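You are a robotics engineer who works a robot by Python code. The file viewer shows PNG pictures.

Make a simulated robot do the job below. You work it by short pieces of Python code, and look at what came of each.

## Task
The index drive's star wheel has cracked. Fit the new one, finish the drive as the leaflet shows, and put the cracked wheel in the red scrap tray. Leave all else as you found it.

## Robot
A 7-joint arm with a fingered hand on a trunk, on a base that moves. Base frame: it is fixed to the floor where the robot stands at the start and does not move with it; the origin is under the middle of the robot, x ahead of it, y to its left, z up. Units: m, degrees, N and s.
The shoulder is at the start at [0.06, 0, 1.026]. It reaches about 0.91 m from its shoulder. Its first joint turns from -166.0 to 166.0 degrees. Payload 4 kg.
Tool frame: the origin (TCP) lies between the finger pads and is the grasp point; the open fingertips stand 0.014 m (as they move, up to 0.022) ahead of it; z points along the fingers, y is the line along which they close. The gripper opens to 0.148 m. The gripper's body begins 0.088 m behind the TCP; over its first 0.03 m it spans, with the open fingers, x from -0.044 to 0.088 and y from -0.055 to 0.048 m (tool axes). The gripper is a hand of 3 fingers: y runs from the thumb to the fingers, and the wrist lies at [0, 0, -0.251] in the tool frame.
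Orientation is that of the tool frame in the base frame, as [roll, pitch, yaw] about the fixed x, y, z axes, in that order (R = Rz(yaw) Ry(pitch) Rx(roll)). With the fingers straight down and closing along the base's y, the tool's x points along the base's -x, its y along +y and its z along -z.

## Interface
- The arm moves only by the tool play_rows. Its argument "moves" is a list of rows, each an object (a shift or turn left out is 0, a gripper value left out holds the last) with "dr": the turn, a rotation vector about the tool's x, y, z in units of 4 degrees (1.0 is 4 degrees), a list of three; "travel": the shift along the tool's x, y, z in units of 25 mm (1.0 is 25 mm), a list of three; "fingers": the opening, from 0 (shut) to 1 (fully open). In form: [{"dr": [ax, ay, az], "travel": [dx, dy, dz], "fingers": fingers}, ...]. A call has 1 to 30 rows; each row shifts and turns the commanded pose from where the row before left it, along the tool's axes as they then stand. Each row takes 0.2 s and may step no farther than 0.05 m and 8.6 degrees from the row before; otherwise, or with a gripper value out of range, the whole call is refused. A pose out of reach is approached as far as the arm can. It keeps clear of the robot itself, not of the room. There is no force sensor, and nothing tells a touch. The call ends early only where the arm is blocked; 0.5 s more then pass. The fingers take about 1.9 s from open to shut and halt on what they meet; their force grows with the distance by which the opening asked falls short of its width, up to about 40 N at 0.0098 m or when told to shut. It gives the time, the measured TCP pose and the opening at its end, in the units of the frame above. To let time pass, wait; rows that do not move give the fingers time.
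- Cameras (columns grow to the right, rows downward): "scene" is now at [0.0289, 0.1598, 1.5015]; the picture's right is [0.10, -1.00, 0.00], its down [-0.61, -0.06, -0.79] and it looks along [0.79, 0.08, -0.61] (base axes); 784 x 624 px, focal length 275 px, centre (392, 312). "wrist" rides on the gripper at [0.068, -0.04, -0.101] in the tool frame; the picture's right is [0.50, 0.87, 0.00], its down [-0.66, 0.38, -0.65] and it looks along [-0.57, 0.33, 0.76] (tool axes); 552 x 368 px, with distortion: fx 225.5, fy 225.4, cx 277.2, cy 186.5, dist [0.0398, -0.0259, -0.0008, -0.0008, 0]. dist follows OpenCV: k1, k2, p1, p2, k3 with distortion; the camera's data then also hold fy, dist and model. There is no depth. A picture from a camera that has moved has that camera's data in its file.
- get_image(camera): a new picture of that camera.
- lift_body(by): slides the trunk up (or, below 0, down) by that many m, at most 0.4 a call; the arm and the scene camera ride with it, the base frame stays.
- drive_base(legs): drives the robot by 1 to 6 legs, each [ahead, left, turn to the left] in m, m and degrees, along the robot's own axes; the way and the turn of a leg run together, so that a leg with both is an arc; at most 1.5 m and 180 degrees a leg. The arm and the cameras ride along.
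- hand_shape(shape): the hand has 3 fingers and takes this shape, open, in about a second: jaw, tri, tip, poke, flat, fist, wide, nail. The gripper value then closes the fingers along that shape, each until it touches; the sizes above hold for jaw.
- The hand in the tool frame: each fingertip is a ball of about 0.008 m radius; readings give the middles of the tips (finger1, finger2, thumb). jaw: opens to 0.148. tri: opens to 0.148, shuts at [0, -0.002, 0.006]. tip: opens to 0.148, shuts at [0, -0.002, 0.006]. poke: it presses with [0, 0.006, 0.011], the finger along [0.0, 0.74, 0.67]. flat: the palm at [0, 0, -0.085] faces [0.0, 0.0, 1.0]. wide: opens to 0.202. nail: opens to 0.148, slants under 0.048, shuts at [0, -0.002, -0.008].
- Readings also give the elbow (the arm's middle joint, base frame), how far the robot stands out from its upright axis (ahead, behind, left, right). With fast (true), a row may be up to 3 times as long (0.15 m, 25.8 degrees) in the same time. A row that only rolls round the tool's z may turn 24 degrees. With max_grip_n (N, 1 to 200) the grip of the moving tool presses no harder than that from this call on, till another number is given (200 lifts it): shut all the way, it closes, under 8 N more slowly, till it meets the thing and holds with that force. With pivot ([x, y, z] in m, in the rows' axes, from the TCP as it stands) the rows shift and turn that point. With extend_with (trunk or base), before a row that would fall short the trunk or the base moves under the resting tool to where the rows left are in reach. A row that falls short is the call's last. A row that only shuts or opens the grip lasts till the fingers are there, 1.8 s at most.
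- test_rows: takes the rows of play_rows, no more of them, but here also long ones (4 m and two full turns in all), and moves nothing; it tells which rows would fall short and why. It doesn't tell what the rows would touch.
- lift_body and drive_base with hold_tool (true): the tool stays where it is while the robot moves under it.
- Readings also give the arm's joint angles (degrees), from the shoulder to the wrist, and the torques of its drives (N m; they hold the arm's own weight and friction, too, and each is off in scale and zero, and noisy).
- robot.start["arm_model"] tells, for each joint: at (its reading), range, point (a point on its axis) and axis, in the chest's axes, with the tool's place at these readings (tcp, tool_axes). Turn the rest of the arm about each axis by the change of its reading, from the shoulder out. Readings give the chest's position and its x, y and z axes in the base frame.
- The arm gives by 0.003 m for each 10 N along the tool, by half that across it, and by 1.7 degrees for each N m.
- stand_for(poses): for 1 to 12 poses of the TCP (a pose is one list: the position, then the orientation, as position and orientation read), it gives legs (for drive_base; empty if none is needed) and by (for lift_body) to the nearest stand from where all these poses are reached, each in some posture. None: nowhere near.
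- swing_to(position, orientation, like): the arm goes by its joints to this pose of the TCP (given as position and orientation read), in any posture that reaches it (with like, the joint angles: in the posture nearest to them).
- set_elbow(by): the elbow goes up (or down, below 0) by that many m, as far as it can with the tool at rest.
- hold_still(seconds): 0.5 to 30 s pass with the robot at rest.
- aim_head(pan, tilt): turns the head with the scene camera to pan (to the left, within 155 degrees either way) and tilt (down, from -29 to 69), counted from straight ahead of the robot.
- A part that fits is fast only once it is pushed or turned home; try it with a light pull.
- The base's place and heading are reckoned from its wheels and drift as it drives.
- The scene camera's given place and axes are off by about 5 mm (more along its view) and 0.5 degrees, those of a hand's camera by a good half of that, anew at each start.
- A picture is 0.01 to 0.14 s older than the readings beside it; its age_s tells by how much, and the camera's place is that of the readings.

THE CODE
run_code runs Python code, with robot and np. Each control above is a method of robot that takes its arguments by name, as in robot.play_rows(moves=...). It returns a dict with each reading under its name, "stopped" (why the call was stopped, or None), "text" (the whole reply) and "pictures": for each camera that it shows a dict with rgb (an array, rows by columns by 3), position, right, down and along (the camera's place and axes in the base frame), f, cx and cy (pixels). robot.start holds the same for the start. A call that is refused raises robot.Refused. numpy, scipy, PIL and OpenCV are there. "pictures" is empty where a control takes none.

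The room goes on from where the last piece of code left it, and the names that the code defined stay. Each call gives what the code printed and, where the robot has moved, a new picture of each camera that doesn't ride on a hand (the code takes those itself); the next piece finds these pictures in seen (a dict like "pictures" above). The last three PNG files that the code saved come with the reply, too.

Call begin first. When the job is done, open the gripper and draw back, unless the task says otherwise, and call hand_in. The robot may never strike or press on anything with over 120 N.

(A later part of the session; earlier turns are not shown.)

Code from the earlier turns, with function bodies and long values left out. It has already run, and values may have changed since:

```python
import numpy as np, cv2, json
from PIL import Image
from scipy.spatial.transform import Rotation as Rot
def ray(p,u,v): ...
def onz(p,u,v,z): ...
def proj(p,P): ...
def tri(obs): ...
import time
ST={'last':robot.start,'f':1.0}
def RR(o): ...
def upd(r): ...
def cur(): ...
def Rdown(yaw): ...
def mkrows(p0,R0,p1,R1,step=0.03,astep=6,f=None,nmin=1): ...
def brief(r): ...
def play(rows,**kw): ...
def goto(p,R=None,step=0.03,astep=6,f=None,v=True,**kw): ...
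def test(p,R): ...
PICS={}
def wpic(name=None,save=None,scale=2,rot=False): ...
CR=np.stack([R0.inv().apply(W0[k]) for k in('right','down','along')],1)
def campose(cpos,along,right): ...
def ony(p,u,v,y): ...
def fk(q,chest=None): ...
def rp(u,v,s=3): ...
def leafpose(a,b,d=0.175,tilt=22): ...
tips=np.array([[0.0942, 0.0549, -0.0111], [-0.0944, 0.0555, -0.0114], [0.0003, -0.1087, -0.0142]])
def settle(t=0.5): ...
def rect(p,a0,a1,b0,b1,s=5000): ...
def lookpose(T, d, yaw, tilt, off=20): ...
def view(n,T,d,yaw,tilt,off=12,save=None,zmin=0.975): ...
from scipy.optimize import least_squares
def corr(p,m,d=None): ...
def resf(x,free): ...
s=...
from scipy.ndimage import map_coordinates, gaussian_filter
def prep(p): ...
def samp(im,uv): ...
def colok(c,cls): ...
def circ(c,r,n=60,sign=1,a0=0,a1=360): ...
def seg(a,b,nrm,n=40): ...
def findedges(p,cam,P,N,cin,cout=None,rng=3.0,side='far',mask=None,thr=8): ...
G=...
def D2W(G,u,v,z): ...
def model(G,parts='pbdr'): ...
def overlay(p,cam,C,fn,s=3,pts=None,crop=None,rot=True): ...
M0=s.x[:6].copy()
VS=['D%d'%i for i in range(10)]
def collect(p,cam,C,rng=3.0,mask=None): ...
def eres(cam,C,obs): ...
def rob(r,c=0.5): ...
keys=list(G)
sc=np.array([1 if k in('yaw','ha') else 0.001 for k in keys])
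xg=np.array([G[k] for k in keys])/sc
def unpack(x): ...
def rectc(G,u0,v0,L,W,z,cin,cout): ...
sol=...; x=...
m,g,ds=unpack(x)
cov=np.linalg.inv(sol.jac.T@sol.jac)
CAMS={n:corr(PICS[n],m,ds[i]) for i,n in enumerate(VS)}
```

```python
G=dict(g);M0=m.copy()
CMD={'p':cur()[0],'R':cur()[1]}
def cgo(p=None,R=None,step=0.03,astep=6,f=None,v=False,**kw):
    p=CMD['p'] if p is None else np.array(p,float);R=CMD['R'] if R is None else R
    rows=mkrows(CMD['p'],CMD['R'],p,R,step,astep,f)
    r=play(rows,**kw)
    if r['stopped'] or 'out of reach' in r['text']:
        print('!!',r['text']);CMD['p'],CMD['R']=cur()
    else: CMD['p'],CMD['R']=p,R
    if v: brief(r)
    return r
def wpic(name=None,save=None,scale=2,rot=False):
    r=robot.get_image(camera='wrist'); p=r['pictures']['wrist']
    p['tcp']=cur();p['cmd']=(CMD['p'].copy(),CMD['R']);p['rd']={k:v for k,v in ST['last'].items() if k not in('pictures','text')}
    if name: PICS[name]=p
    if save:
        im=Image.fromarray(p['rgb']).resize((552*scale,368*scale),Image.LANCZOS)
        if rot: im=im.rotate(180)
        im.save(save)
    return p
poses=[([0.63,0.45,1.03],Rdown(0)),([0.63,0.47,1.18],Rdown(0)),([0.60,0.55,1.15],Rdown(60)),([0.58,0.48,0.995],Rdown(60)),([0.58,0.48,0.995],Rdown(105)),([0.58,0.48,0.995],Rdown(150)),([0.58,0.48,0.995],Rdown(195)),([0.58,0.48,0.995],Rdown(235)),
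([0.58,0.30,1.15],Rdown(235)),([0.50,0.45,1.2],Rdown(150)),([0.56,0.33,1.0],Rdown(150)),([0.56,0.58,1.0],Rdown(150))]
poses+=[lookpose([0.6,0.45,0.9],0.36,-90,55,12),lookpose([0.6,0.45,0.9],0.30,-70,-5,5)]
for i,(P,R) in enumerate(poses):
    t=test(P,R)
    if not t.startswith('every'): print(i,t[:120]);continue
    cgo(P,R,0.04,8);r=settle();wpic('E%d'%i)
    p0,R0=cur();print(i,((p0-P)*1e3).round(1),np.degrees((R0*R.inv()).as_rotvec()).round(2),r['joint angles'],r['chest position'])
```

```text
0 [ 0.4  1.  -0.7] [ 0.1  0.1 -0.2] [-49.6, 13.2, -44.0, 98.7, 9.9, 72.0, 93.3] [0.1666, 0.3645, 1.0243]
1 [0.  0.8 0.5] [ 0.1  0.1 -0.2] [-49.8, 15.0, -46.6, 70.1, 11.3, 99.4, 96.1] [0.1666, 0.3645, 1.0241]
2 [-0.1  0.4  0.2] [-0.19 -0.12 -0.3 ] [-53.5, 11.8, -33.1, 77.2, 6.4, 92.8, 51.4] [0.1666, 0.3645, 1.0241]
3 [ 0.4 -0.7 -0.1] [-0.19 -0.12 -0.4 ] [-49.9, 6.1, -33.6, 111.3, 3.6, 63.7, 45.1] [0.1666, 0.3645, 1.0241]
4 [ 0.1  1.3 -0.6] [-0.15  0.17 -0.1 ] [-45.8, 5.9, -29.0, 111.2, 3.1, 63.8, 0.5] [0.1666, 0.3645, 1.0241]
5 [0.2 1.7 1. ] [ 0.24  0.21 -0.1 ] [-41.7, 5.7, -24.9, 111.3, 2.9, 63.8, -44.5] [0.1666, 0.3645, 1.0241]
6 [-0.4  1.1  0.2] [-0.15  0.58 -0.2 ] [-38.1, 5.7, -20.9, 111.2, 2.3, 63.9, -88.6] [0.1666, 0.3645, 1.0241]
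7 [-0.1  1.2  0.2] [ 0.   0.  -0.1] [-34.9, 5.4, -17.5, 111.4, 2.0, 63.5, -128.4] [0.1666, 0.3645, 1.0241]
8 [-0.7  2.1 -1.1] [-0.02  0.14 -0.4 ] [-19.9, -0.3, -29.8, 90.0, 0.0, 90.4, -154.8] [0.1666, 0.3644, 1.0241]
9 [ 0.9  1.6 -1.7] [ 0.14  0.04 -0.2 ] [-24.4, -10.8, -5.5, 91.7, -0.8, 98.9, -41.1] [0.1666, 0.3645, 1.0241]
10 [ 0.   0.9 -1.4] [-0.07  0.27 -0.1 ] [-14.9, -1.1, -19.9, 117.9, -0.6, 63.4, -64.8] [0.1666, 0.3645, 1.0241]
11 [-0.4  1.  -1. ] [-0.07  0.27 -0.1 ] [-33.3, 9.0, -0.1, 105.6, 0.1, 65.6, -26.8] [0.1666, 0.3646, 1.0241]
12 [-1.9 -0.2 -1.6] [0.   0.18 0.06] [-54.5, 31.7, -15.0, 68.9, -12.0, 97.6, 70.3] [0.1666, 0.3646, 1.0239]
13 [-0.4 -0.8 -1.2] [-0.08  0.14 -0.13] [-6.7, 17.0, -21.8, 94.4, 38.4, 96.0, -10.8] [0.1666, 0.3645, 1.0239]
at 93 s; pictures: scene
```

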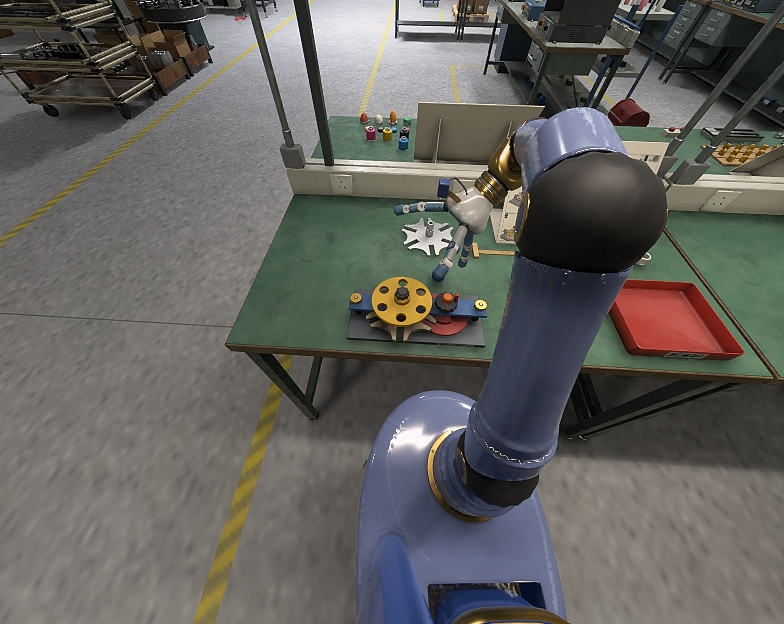

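```python
VS=['D%d'%i for i in range(10)]+['E%d'%i for i in range(14)]
def Cm(p): return np.stack([p['right'],p['down'],p['along']],1)
def ortho(C): return Rot.from_matrix(C)
# nominal mount: mean of reported camera pose in the read tool frame
allp=[p for p in PICS.values()]
NP=np.mean([p['tcp'][1].inv().apply(p['position']-p['tcp'][0]) for p in allp],0)
NR=Rot.concatenate([p['tcp'][1].inv()*ortho(Cm(p)) for p in allp]).mean()
print(NP,NR.as_matrix())
def fused(p):
    pc=p['position'];Rc=ortho(Cm(p));p0,R0=p['tcp']
    Rt=Rot.concatenate([Rc*NR.inv(),R0]).mean([0.6,0.4])
    pt=0.5*p0+0.5*(pc-Rt.apply(NP))
    return pt,Rt
def camof(p,pt,Rt,MP,MR):
    q={k:p[k] for k in('f','fy','cx','cy','dist')};q['position']=pt+Rt.apply(MP);q['right'],q['down'],q['along']=(Rt*MR).as_matrix().T;return q
FU={n:fused(PICS[n]) for n in VS}
xg=np.array([G[k] for k in keys])/sc
x=np.concatenate([[-0.5,0,-2],M0[3:]*1e3,xg,np.zeros(6*len(VS))])
def mk(x):
    m,g,ds=unpack(x);MP=NP+m[:3];MR=NR*Rot.from_rotvec(m[3:])
    T={n:(FU[n][0]+ds[i,:3],Rot.from_rotvec(ds[i,3:])*FU[n][1]) for i,n in enumerate(VS)}
    return m,g,ds,MP,MR,T
from scipy.sparse import lil_matrix
t0=time.time()
for it,rng in enumerate((4,2.5,2)):
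    m,g,ds,MP,MR,T=mk(x);C=model(g)
    obs={n:collect(PICS[n],camof(PICS[n],*T[n],MP,MR),C,rng) for n in VS}
    def f(x):
        m,g,ds,MP,MR,T=mk(x);C=model(g)
        out=[m[:3]/0.003,m[3:]/0.006,(ds/np.array([0.00045]*3+[0.001]*3)).ravel()]
        for n in VS: out.append(rob(eres(camof(PICS[n],*T[n],MP,MR),C,obs[n]))/0.4)
        return np.concatenate(out)
    ng=6+len(keys);cnt=[sum(len(o[1]) for o in obs[n]) for n in VS];offs=6+6*len(VS)+np.concatenate([[0],np.cumsum(cnt)])
    def jac(x):
        f0=f(x);J=np.zeros((len(f0),len(x)));h=1e-3
        for k in range(ng):
            y=x.copy();y[k]+=h;J[:,k]=(f(y)-f0)/h
        for k in range(6):
            y=x.copy();y[ng+k::6]+=h;d=(f(y)-f0)/h
            for i in range(len(VS)):
                J[6+6*i+k,ng+6*i+k]=d[6+6*i+k];J[offs[i]:offs[i+1],ng+6*i+k]=d[offs[i]:offs[i+1]]
        return J
    sol=least_squares(f,x,jac=jac,max_nfev=8);x=sol.x
    print(it,sol.cost,len(sol.fun),np.median(np.abs(sol.fun))*0.4,time.time()-t0)
m,g,ds,MP,MR,T=mk(x);print(MP*1e3,np.degrees(m[3:]));print({k:round(float(v),4) for k,v in g.items()});print('ds sd',(ds*[1e3,1e3,1e3,57.3,57.3,57.3]).std(0))
cov=np.linalg.inv(sol.jac.T@sol.jac);print('sd',np.sqrt(np.diag(cov))[:12])
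for n in VS[10:]:
    P,R=PICS[n]['cmd'];print(n,cnt[VS.index(n)],((T[n][0]-P)*1e3).round(2),np.degrees((T[n][1]*R.inv()).as_rotvec()).round(2))
```

```text
[ 0.0686 -0.0395 -0.1002] [[ 0.5002 -0.6548 -0.5667]
 [ 0.8659  0.3785  0.327 ]
 [ 0.0004 -0.6543  0.7563]]
0 592.0355157700885 6386 0.0936709620046212 6.260265827178955
1 630.3053015129011 6649 0.09485486269256664 11.249456405639648
2 635.3275949831982 6711 0.0953607061285112 15.483802318572998
[  67.7079  -39.6449 -102.6935] [-0.0933 -0.1222 -0.2784]
{'cx': 0.5889, 'cy': 0.4449, 'yaw': -4.2435, 'L': 0.3462, 'W': 0.1564, 'zp': 0.8644, 'bL': 0.3429, 'bW': 0.0474, 'zb': 0.9123, 'bu': 0.0001, 'bv': 0.0001, 'du': -0.0398, 'dv': 0.0001, 'dz': 0.9303, 'dR': 0.0746, 'hR': 0.0539, 'hr': 0.0125, 'ha': 0.0085, 'ru': 0.07, 'rv': 0.0001, 'rz': 0.8806, 'rR': 0.0644}
ds sd [0.3644 0.2798 0.3747 0.0338 0.0267 0.0406]
sd [0.1982 0.1753 0.5187 0.3649 0.681  0.8635 0.1113 0.1194 0.0604 0.4602
 0.2107 0.4505]
E0 220 [0.54 0.35 0.19] [ 0.25  0.11 -0.23]
E1 252 [0.32 1.41 0.49] [ 0.18  0.09 -0.28]
E2 366 [0.51 0.51 0.28] [-0.12 -0.13 -0.32]
E3 284 [0.84 0.37 0.35] [-0.06 -0.09 -0.36]
E4 276 [-0.06  1.06 -0.12] [-0.15  0.17 -0.09]
E5 231 [ 0.23  0.7  -0.09] [ 0.15  0.32 -0.07]
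E6 241 [ 0.39  0.59 -0.72] [-0.15  0.47 -0.29]
E7 225 [ 0.66  0.75 -0.66] [ 0.06  0.13 -0.27]
E8 320 [-0.22  1.48 -1.07] [ 0.07  0.16 -0.34]
E9 257 [ 1.57  1.22 -1.  ] [ 0.22  0.01 -0.1 ]
E10 137 [ 0.08  2.08 -1.94] [-0.1   0.26 -0.13]
E11 173 [-0.51  0.68 -0.57] [-0.1   0.3  -0.07]
E12 202 [-0.94  0.12 -1.83] [0.   0.19 0.09]
E13 406 [-0.33 -0.15 -1.42] [-0.07  0.13 -0.16]
at 93 s; pictures: none, as the robot has not moved
```

```python
G=dict(g)
def locate(p,parts='pbdr',C=None,v=True,sp=0.0005,sr=0.001,mask=None):
    pt,Rt=fused(p)
    if C is None: C=model(G,parts)
    x=np.zeros(6)
    mkc=lambda x:camof(p,pt+x[:3]*1e-3,Rot.from_rotvec(x[3:]*1e-3)*Rt,MP,MR)
    for rng in(4,2.5,2):
        obs=collect(p,mkc(x),C,rng,mask)
        s=least_squares(lambda x:np.concatenate([x[:3]*1e-3/sp,x[3:]*1e-3/sr,rob(eres(mkc(x),C,obs))/0.4]),x,max_nfev=10);x=s.x
    sd=np.sqrt(np.diag(np.linalg.inv(s.jac.T@s.jac)))
    p['T']=(pt+x[:3]*1e-3,Rot.from_rotvec(x[3:]*1e-3)*Rt);p['cam']=mkc(x);p['obs']=obs
    if v: print('loc n',len(s.fun)-6,'med',round(float(np.median(np.abs(s.fun[6:]))*0.4),2) if len(s.fun)>6 else None,'d',x[:3].round(2),'sd',sd[:3].round(2))
    return p['T']
for n in VS: PICS[n]['T']=T[n];PICS[n]['cam']=camof(PICS[n],*T[n],MP,MR)
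def cview(n,T_,d,yaw,tilt,off=12,save=None,zmin=0.975,parts='pbdr'):
    P,R=lookpose(T_,d,yaw,tilt,off)
    tp=P+R.apply(np.array(ST['last']['fingertips']))
    if tp[:,2].min()<zmin: print(n,'too low',tp[:,2]);return
    t=test(P,R)
    if not t.startswith('every'): print(n,t[:150]);return
    cgo(P,R,astep=8,step=0.04);settle();p=wpic(n,save,3,True);locate(p,parts);return p
for a in [([0.58,0.36,0.91],0.21,-10,60,20),([0.59,0.52,0.91],0.21,0,60,20),([0.58,0.33,0.90],0.22,70,65,20)]:
    P,R=lookpose(*a);print(P,P+R.apply(MP),P+R.apply([0,0,-0.251]),(P+R.apply(tips))[:,2],test(P,R)[:130])
```

```text
[0.5242 0.3708 0.9867] [0.4002 0.3919 1.0166] [0.3677 0.398  1.1811] [0.961  1.0648 0.9632] would fall short: row 7 (row 7: joint 4 at its end (1 is at the shoulder); short by 0.015 m and 11.0 degrees; the last pose is in 
[0.5331 0.521  0.9867] [0.4074 0.5202 1.0166] [0.3743 0.5206 1.1811] [0.961  1.0648 0.9632] every row is in reach
fingertips at the last pose, as now bent (base frame): [[0.483, 0.617, 0.962], [0.611, 0.522, 1.065], [0.482
[0.5543 0.2623 0.9757] [0.5114 0.1419 0.9945] [0.4948 0.0976 1.1555] [0.9458 1.0602 0.9478] every row is in reach
fingertips at the last pose, as now bent (base frame): [[0.449, 0.251, 0.946], [0.578, 0.329, 1.061], [0.627
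at 93 s; pictures: scene
```

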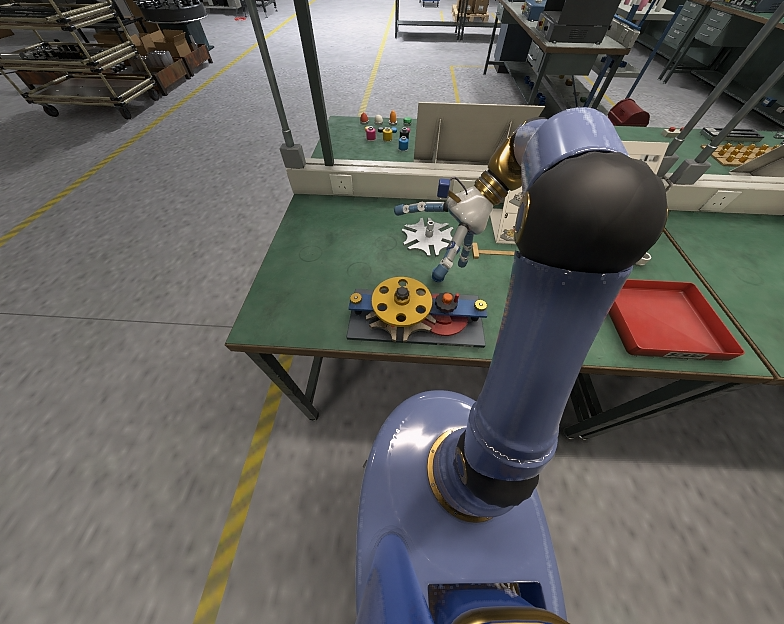

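```python
cgo([0.58,0.3,1.06],Rdown(170),0.04,8)
cview('F0',[0.58,0.33,0.90],0.23,65,62,18,zmin=0.945,save='c.png')
def zoom(p,Xc,half,C=(),s=8,rot=True,cam=None):
    cam=cam or p['cam'];u,v=proj(cam,Xc)[0]
    M=np.array([[s,0,half*s-u*s],[0,s,half*s-v*s]],float)
    im=cv2.warpAffine(p['rgb'],M,(2*half*s,2*half*s),flags=cv2.INTER_CUBIC)
    for c in C:
        for q in proj(cam,c[0] if isinstance(c,tuple) else c):
            if np.abs(q).max()<1e4: cv2.circle(im,(int(round((q[0]-u+half)*s)),int(round((q[1]-v+half)*s))),1,(255,0,255),-1)
    return im[::-1,::-1] if rot else im
def sheet(ims,fn,cols=3):
    h=max(i.shape[0] for i in ims);w=max(i.shape[1] for i in ims);rows=(len(ims)+cols-1)//cols
    out=np.zeros((rows*h,min(cols,len(ims))*w,3),np.uint8)
    for k,i in enumerate(ims): out[k//cols*h:k//cols*h+i.shape[0],k%cols*w:k%cols*w+i.shape[1]]=i
    Image.fromarray(out).save(fn)
W=lambda u,v,z:D2W(G,u,v,z)
UL,US,UD,UR=-0.154,-0.040,0.070,0.154
Cb=[circ(W(US,0,0.963),0.0115,30),circ(W(US,0,0.959),0.0165,30),circ(W(US,0,0.943),0.0165,30),circ(W(US,0,0.942),0.02,30),circ(W(US,0,0.9303),0.02,30)]
Co=[circ(W(UD,0,0.950),0.011,30),circ(W(UD,0,0.932),0.011,30),circ(W(UD,0,0.932),0.027,40),circ(W(UD,0,0.916),0.027,40)]
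Cn=lambda u:[circ(W(u,0,0.924),0.0155,30),circ(W(u,0,0.9123),0.0155,30),circ(W(u,0,0.928),0.003,12)]
sheet([zoom(PICS[n],W(US,0,0.95),34,Cb) for n in('D0','D9','E12')]+[zoom(PICS[n],W(UD,0,0.935),34,Co) for n in('D0','D9','F0')],'a.png')
sheet([zoom(PICS[n],W(UL,0,0.92),34,Cn(UL)) for n in('D0','D9','E12')]+[zoom(PICS[n],W(UR,0,0.92),34,Cn(UR)) for n in('D0','D1','F0')],'b.png')
```

```text
loc n 94 med 0.17 d [-0.07 -0.18 -0.36] sd [0.23 0.45 0.2 ]
at 99 s; pictures: scene, c.png, a.png, b.png
```

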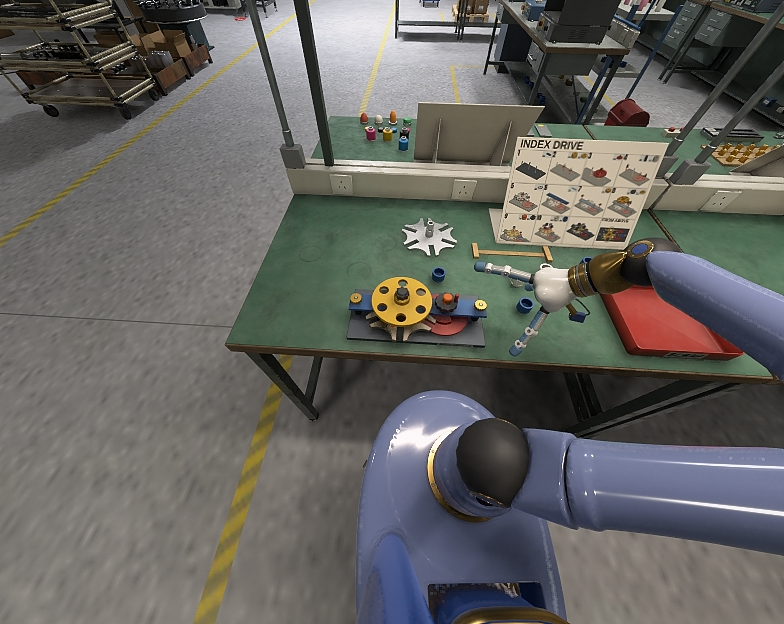

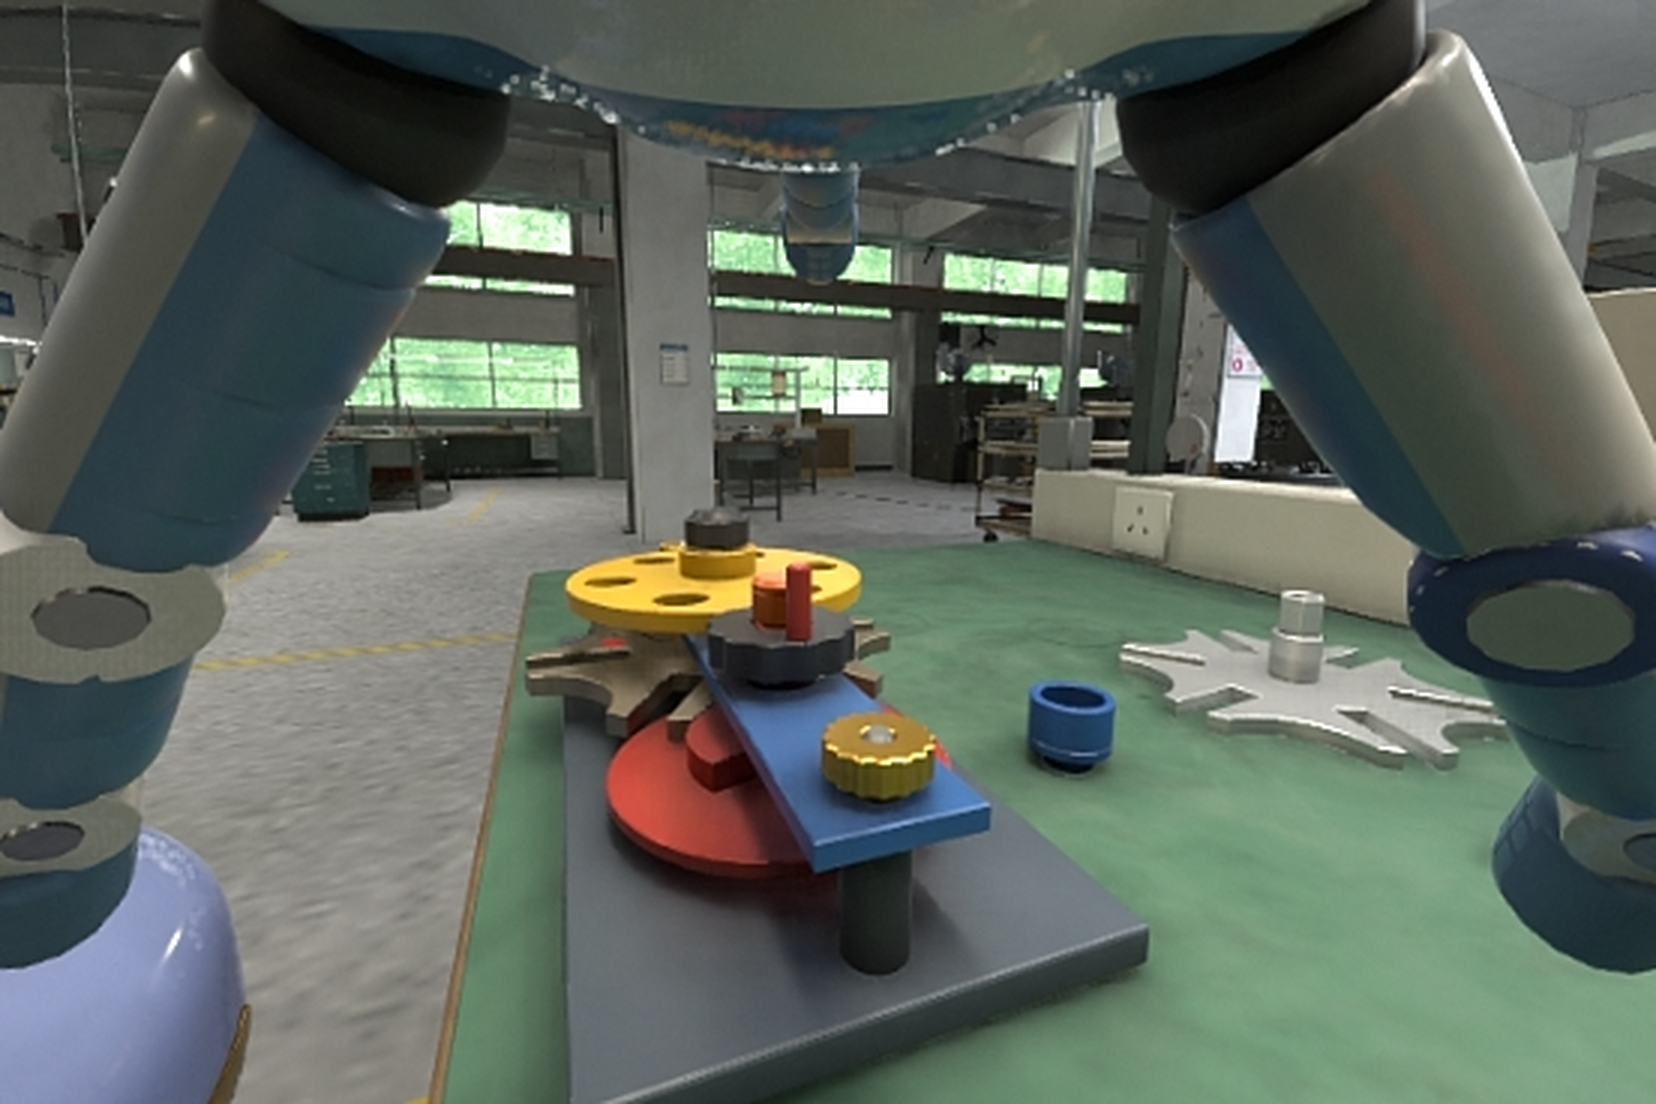

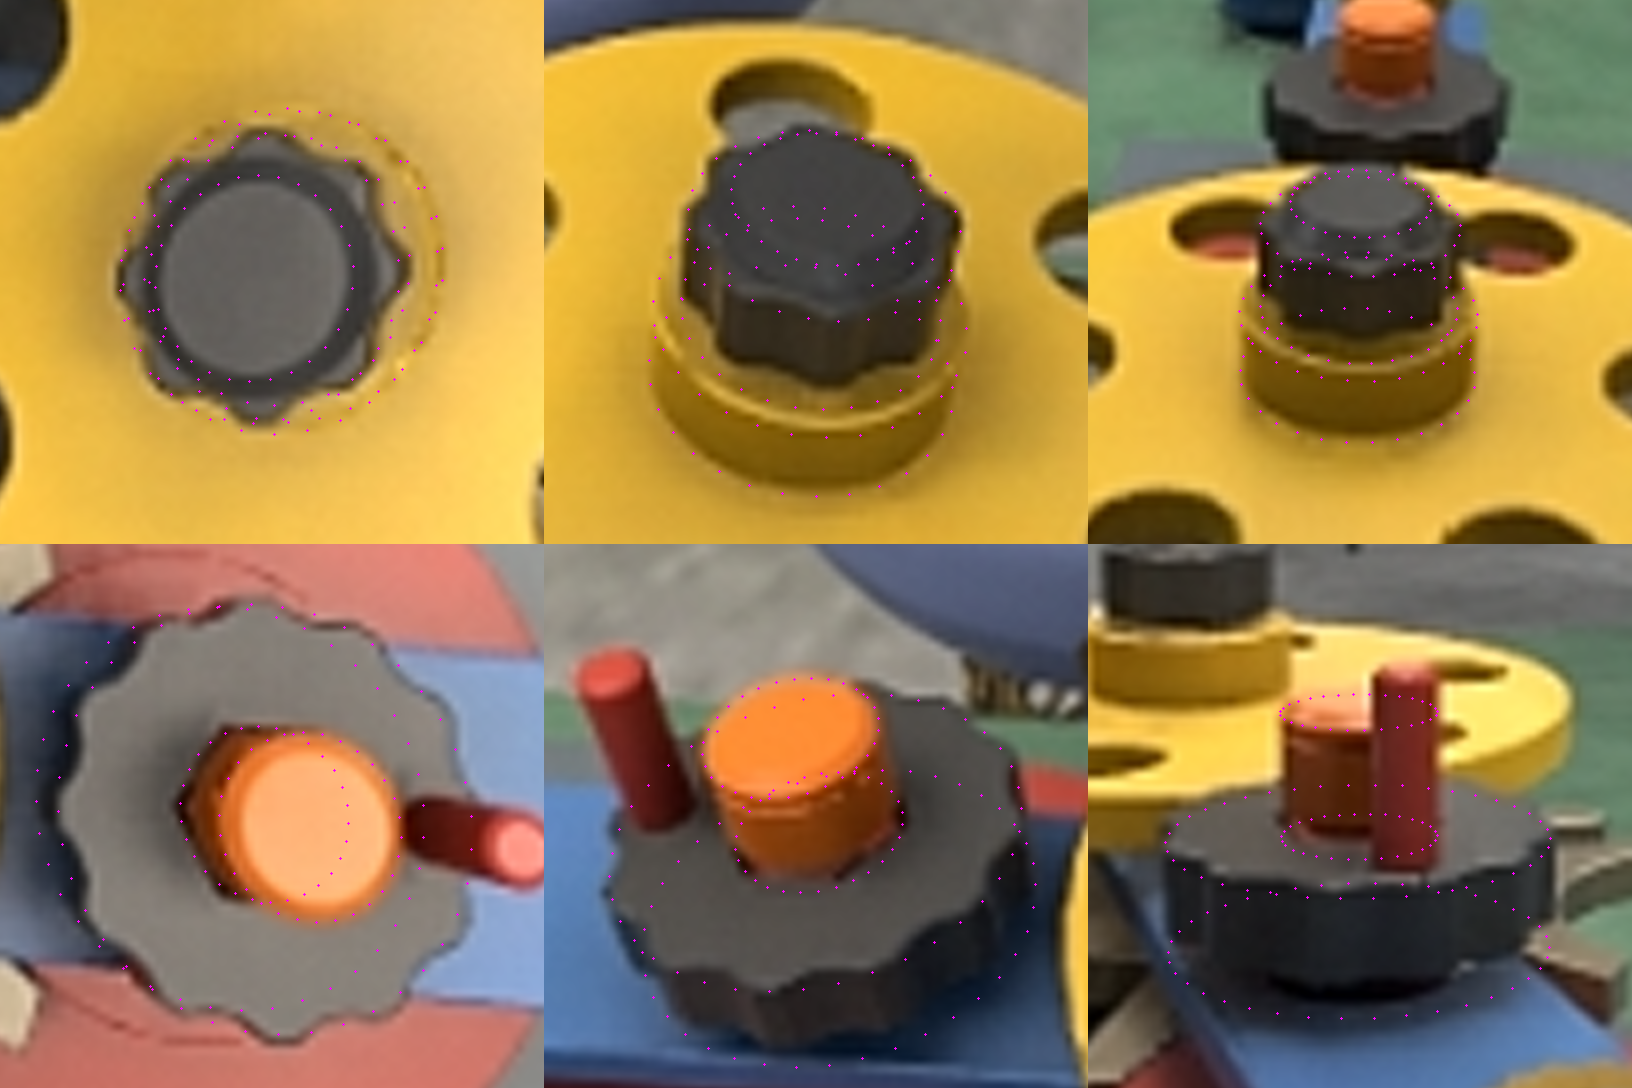

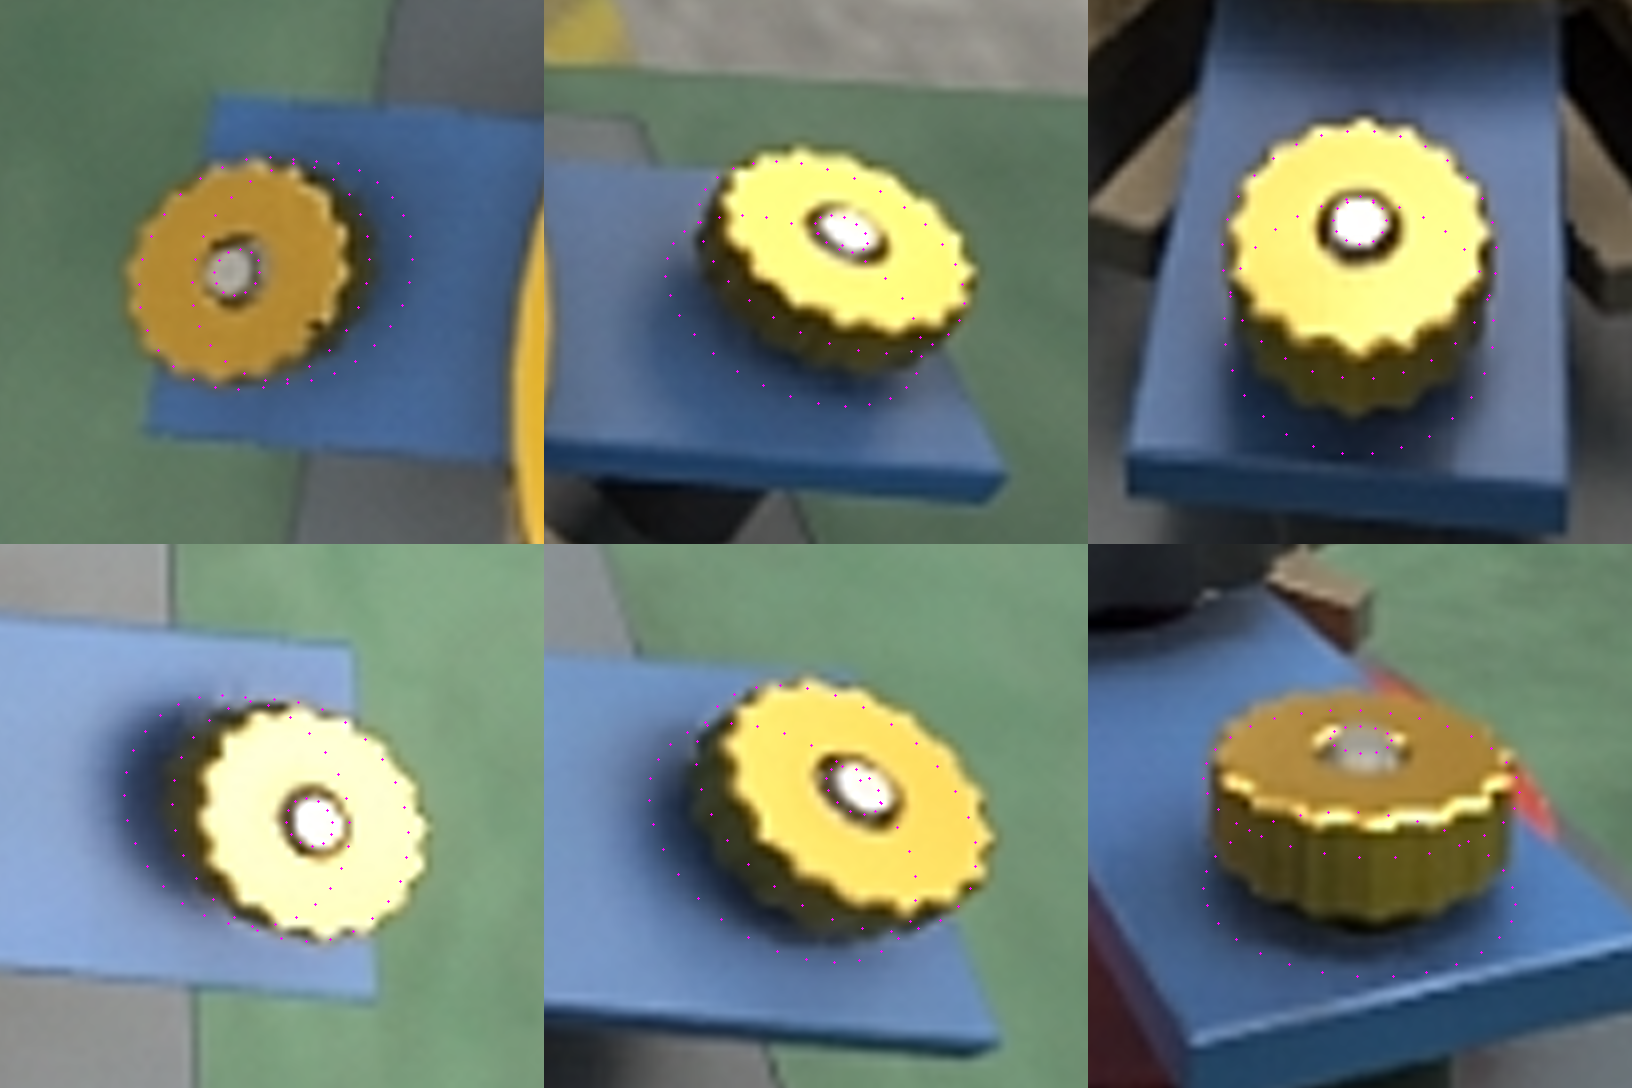

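```python
print(ST['last']['joint angles'],ST['last']['elbow'])
cgo([0.55,0.27,1.08],Rdown(170),0.03,6)
def reset_cmd(P,R): CMD['p'],CMD['R']=np.array(P,float),R
def swing(P,R,like):
    r=upd(robot.swing_to(position=[float(a) for a in P],orientation=R.as_euler('xyz',degrees=True).tolist(),like=like));reset_cmd(P,R);brief(r);return r
swing([0.6,0.36,1.1],Rdown(90),[0,8,0,90,0,82,0])
r=upd(robot.set_elbow(by=0.2));brief(r);print(r['elbow'])
def fing(f,**kw):
    r=play([{'fingers':float(f)}],**kw);ST['f']=f;return r
ims=[]
for sh in('jaw','tri','tip','nail'):
    r=upd(robot.hand_shape(shape=sh))
    for f in(0.4,0.2):
        fing(f);r=settle();print(sh,f,r['grip_width'],r['fingertips'])
    ims.append(wpic()['rgb'][::-1,::-1])
sheet(ims,'a.png',2)
```

```text
[-66.9, -47.1, -86.4, 122.6, -9.6, 57.1, -139.7] [0.1644, 0.1253, 1.2573]
t 103.6 p [0.601, 0.3605, 1.1011] o [-180.0, 0.2, 90.0] w 0.2022 q [-8.3, 2.0, -8.9, 96.3, 0.3, 81.7, -0.7] stop None
t 104.0 p [0.601, 0.3602, 1.1011] o [179.9, 0.1, 90.1] w 0.2022 q [-8.4, 2.0, -9.0, 96.3, 0.3, 81.6, -1.0] stop None
[0.2747, 0.3631, 1.361]
jaw 0.4 0.0586 [[0.032, 0.019, 0.0061], [-0.0322, 0.0186, 0.0062], [-0.0002, -0.0382, 0.005]]
jaw 0.2 0.0286 [[0.0194, 0.0106, 0.0057], [-0.0194, 0.0113, 0.0059], [-0.0001, -0.0231, 0.0054]]
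tri 0.4 0.0583 [[0.0319, 0.0193, 0.0051], [-0.0321, 0.0181, 0.006], [-0.0002, -0.037, 0.007]]
tri 0.2 0.0301 [[0.0207, 0.0114, 0.0057], [-0.0186, 0.0112, 0.0054], [0.0002, -0.0232, 0.0062]]
tip 0.4 0.0584 [[0.0312, 0.0188, 0.0057], [-0.0321, 0.0199, 0.0063], [-0.0009, -0.0376, 0.0057]]
tip 0.2 0.0298 [[0.0193, 0.0109, 0.0061], [-0.0206, 0.0109, 0.0054], [-0.0004, -0.0226, 0.0059]]
nail 0.4 0.059 [[0.0317, 0.0188, -0.0009], [-0.0321, 0.0192, -0.0013], [-0.0002, -0.037, -0.0015]]
nail 0.2 0.0295 [[0.0203, 0.0109, -0.0077], [-0.0202, 0.0112, -0.0082], [-0.0006, -0.0225, -0.0086]]
at 126 s; pictures: scene, a.png
```

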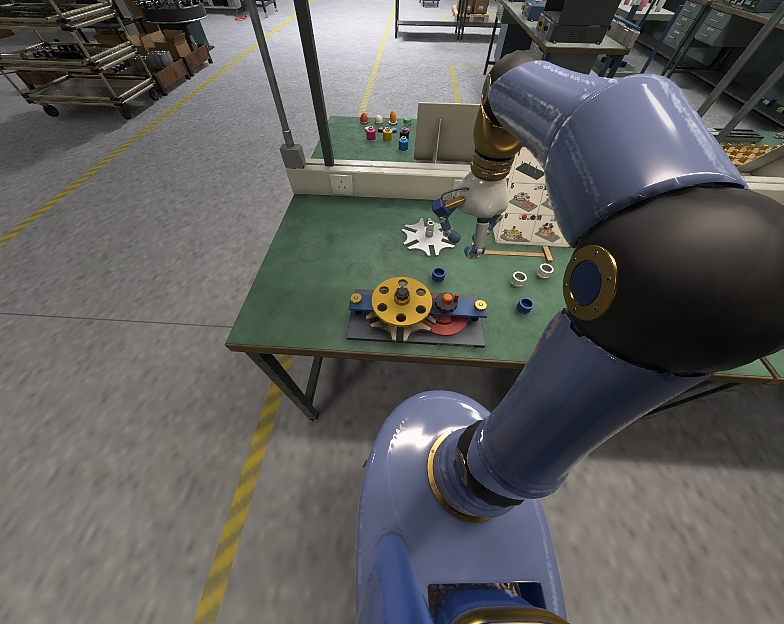

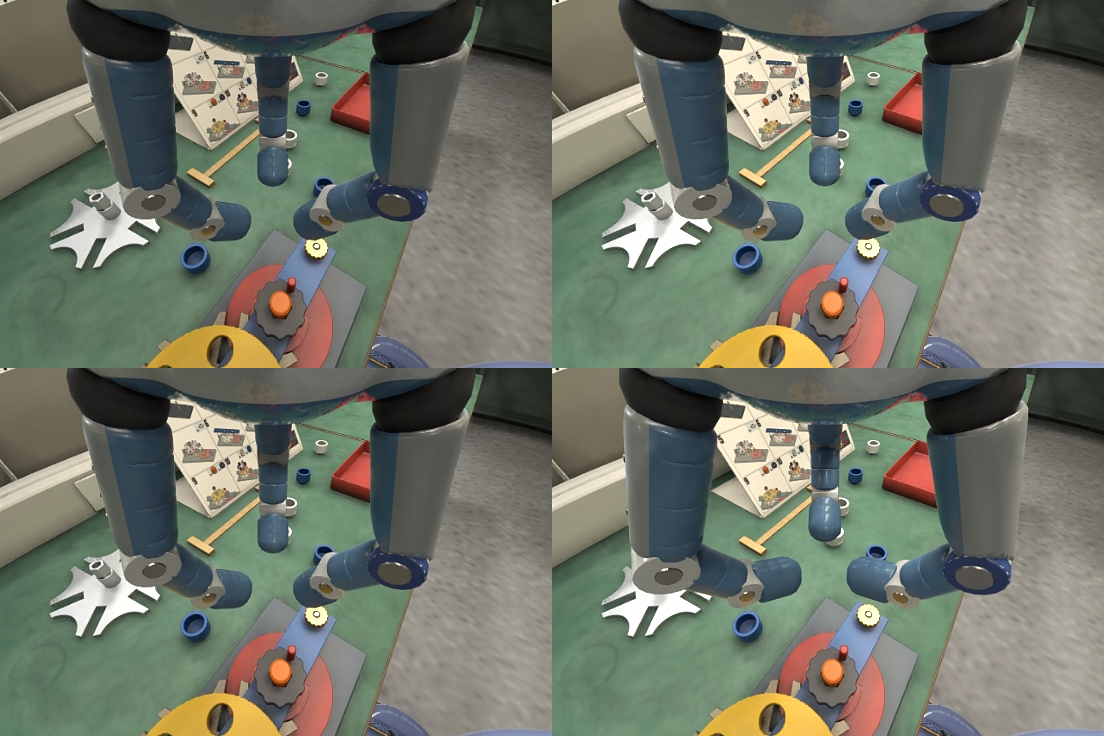

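```python
c=PICS['F0']['cam']
Xc=W(G['L']/2,G['W']/2,G['zp']);print(proj(c,Xc),rp(1147,928))
for z in(0.850,0.852,0.854,0.856): print(z,proj(c,[Xc[0],Xc[1],z]),rp(1147,966))
r=upd(robot.hand_shape(shape='wide'))
cview('G0',[0.86,0.36,0.86],0.33,0,30,8,save='a.png')
cview('G1',[0.78,0.14,0.86],0.33,-30,22,8,save='b.png')
cview('G2',[0.70,0.66,0.86],0.40,20,22,8,save='c.png')
```

```text
[[169.3471  59.5009]] (169.16666666666669, 58.166666666666686)
0.85 [[170.6504  44.8323]] (169.16666666666669, 45.5)
0.852 [[170.4706  46.8435]] (169.16666666666669, 45.5)
0.854 [[170.2906  48.8616]] (169.16666666666669, 45.5)
0.856 [[170.1104  50.8865]] (169.16666666666669, 45.5)
loc n 1 med 0.47 d [0. 0. 0.] sd [0.5 0.5 0.5]
loc n 0 med None d [0. 0. 0.] sd [0.5 0.5 0.5]
loc n 219 med 0.08 d [-0.37 -0.44  0.05] sd [0.19 0.16 0.21]
at 134 s; pictures: scene, a.png, b.png, c.png
```

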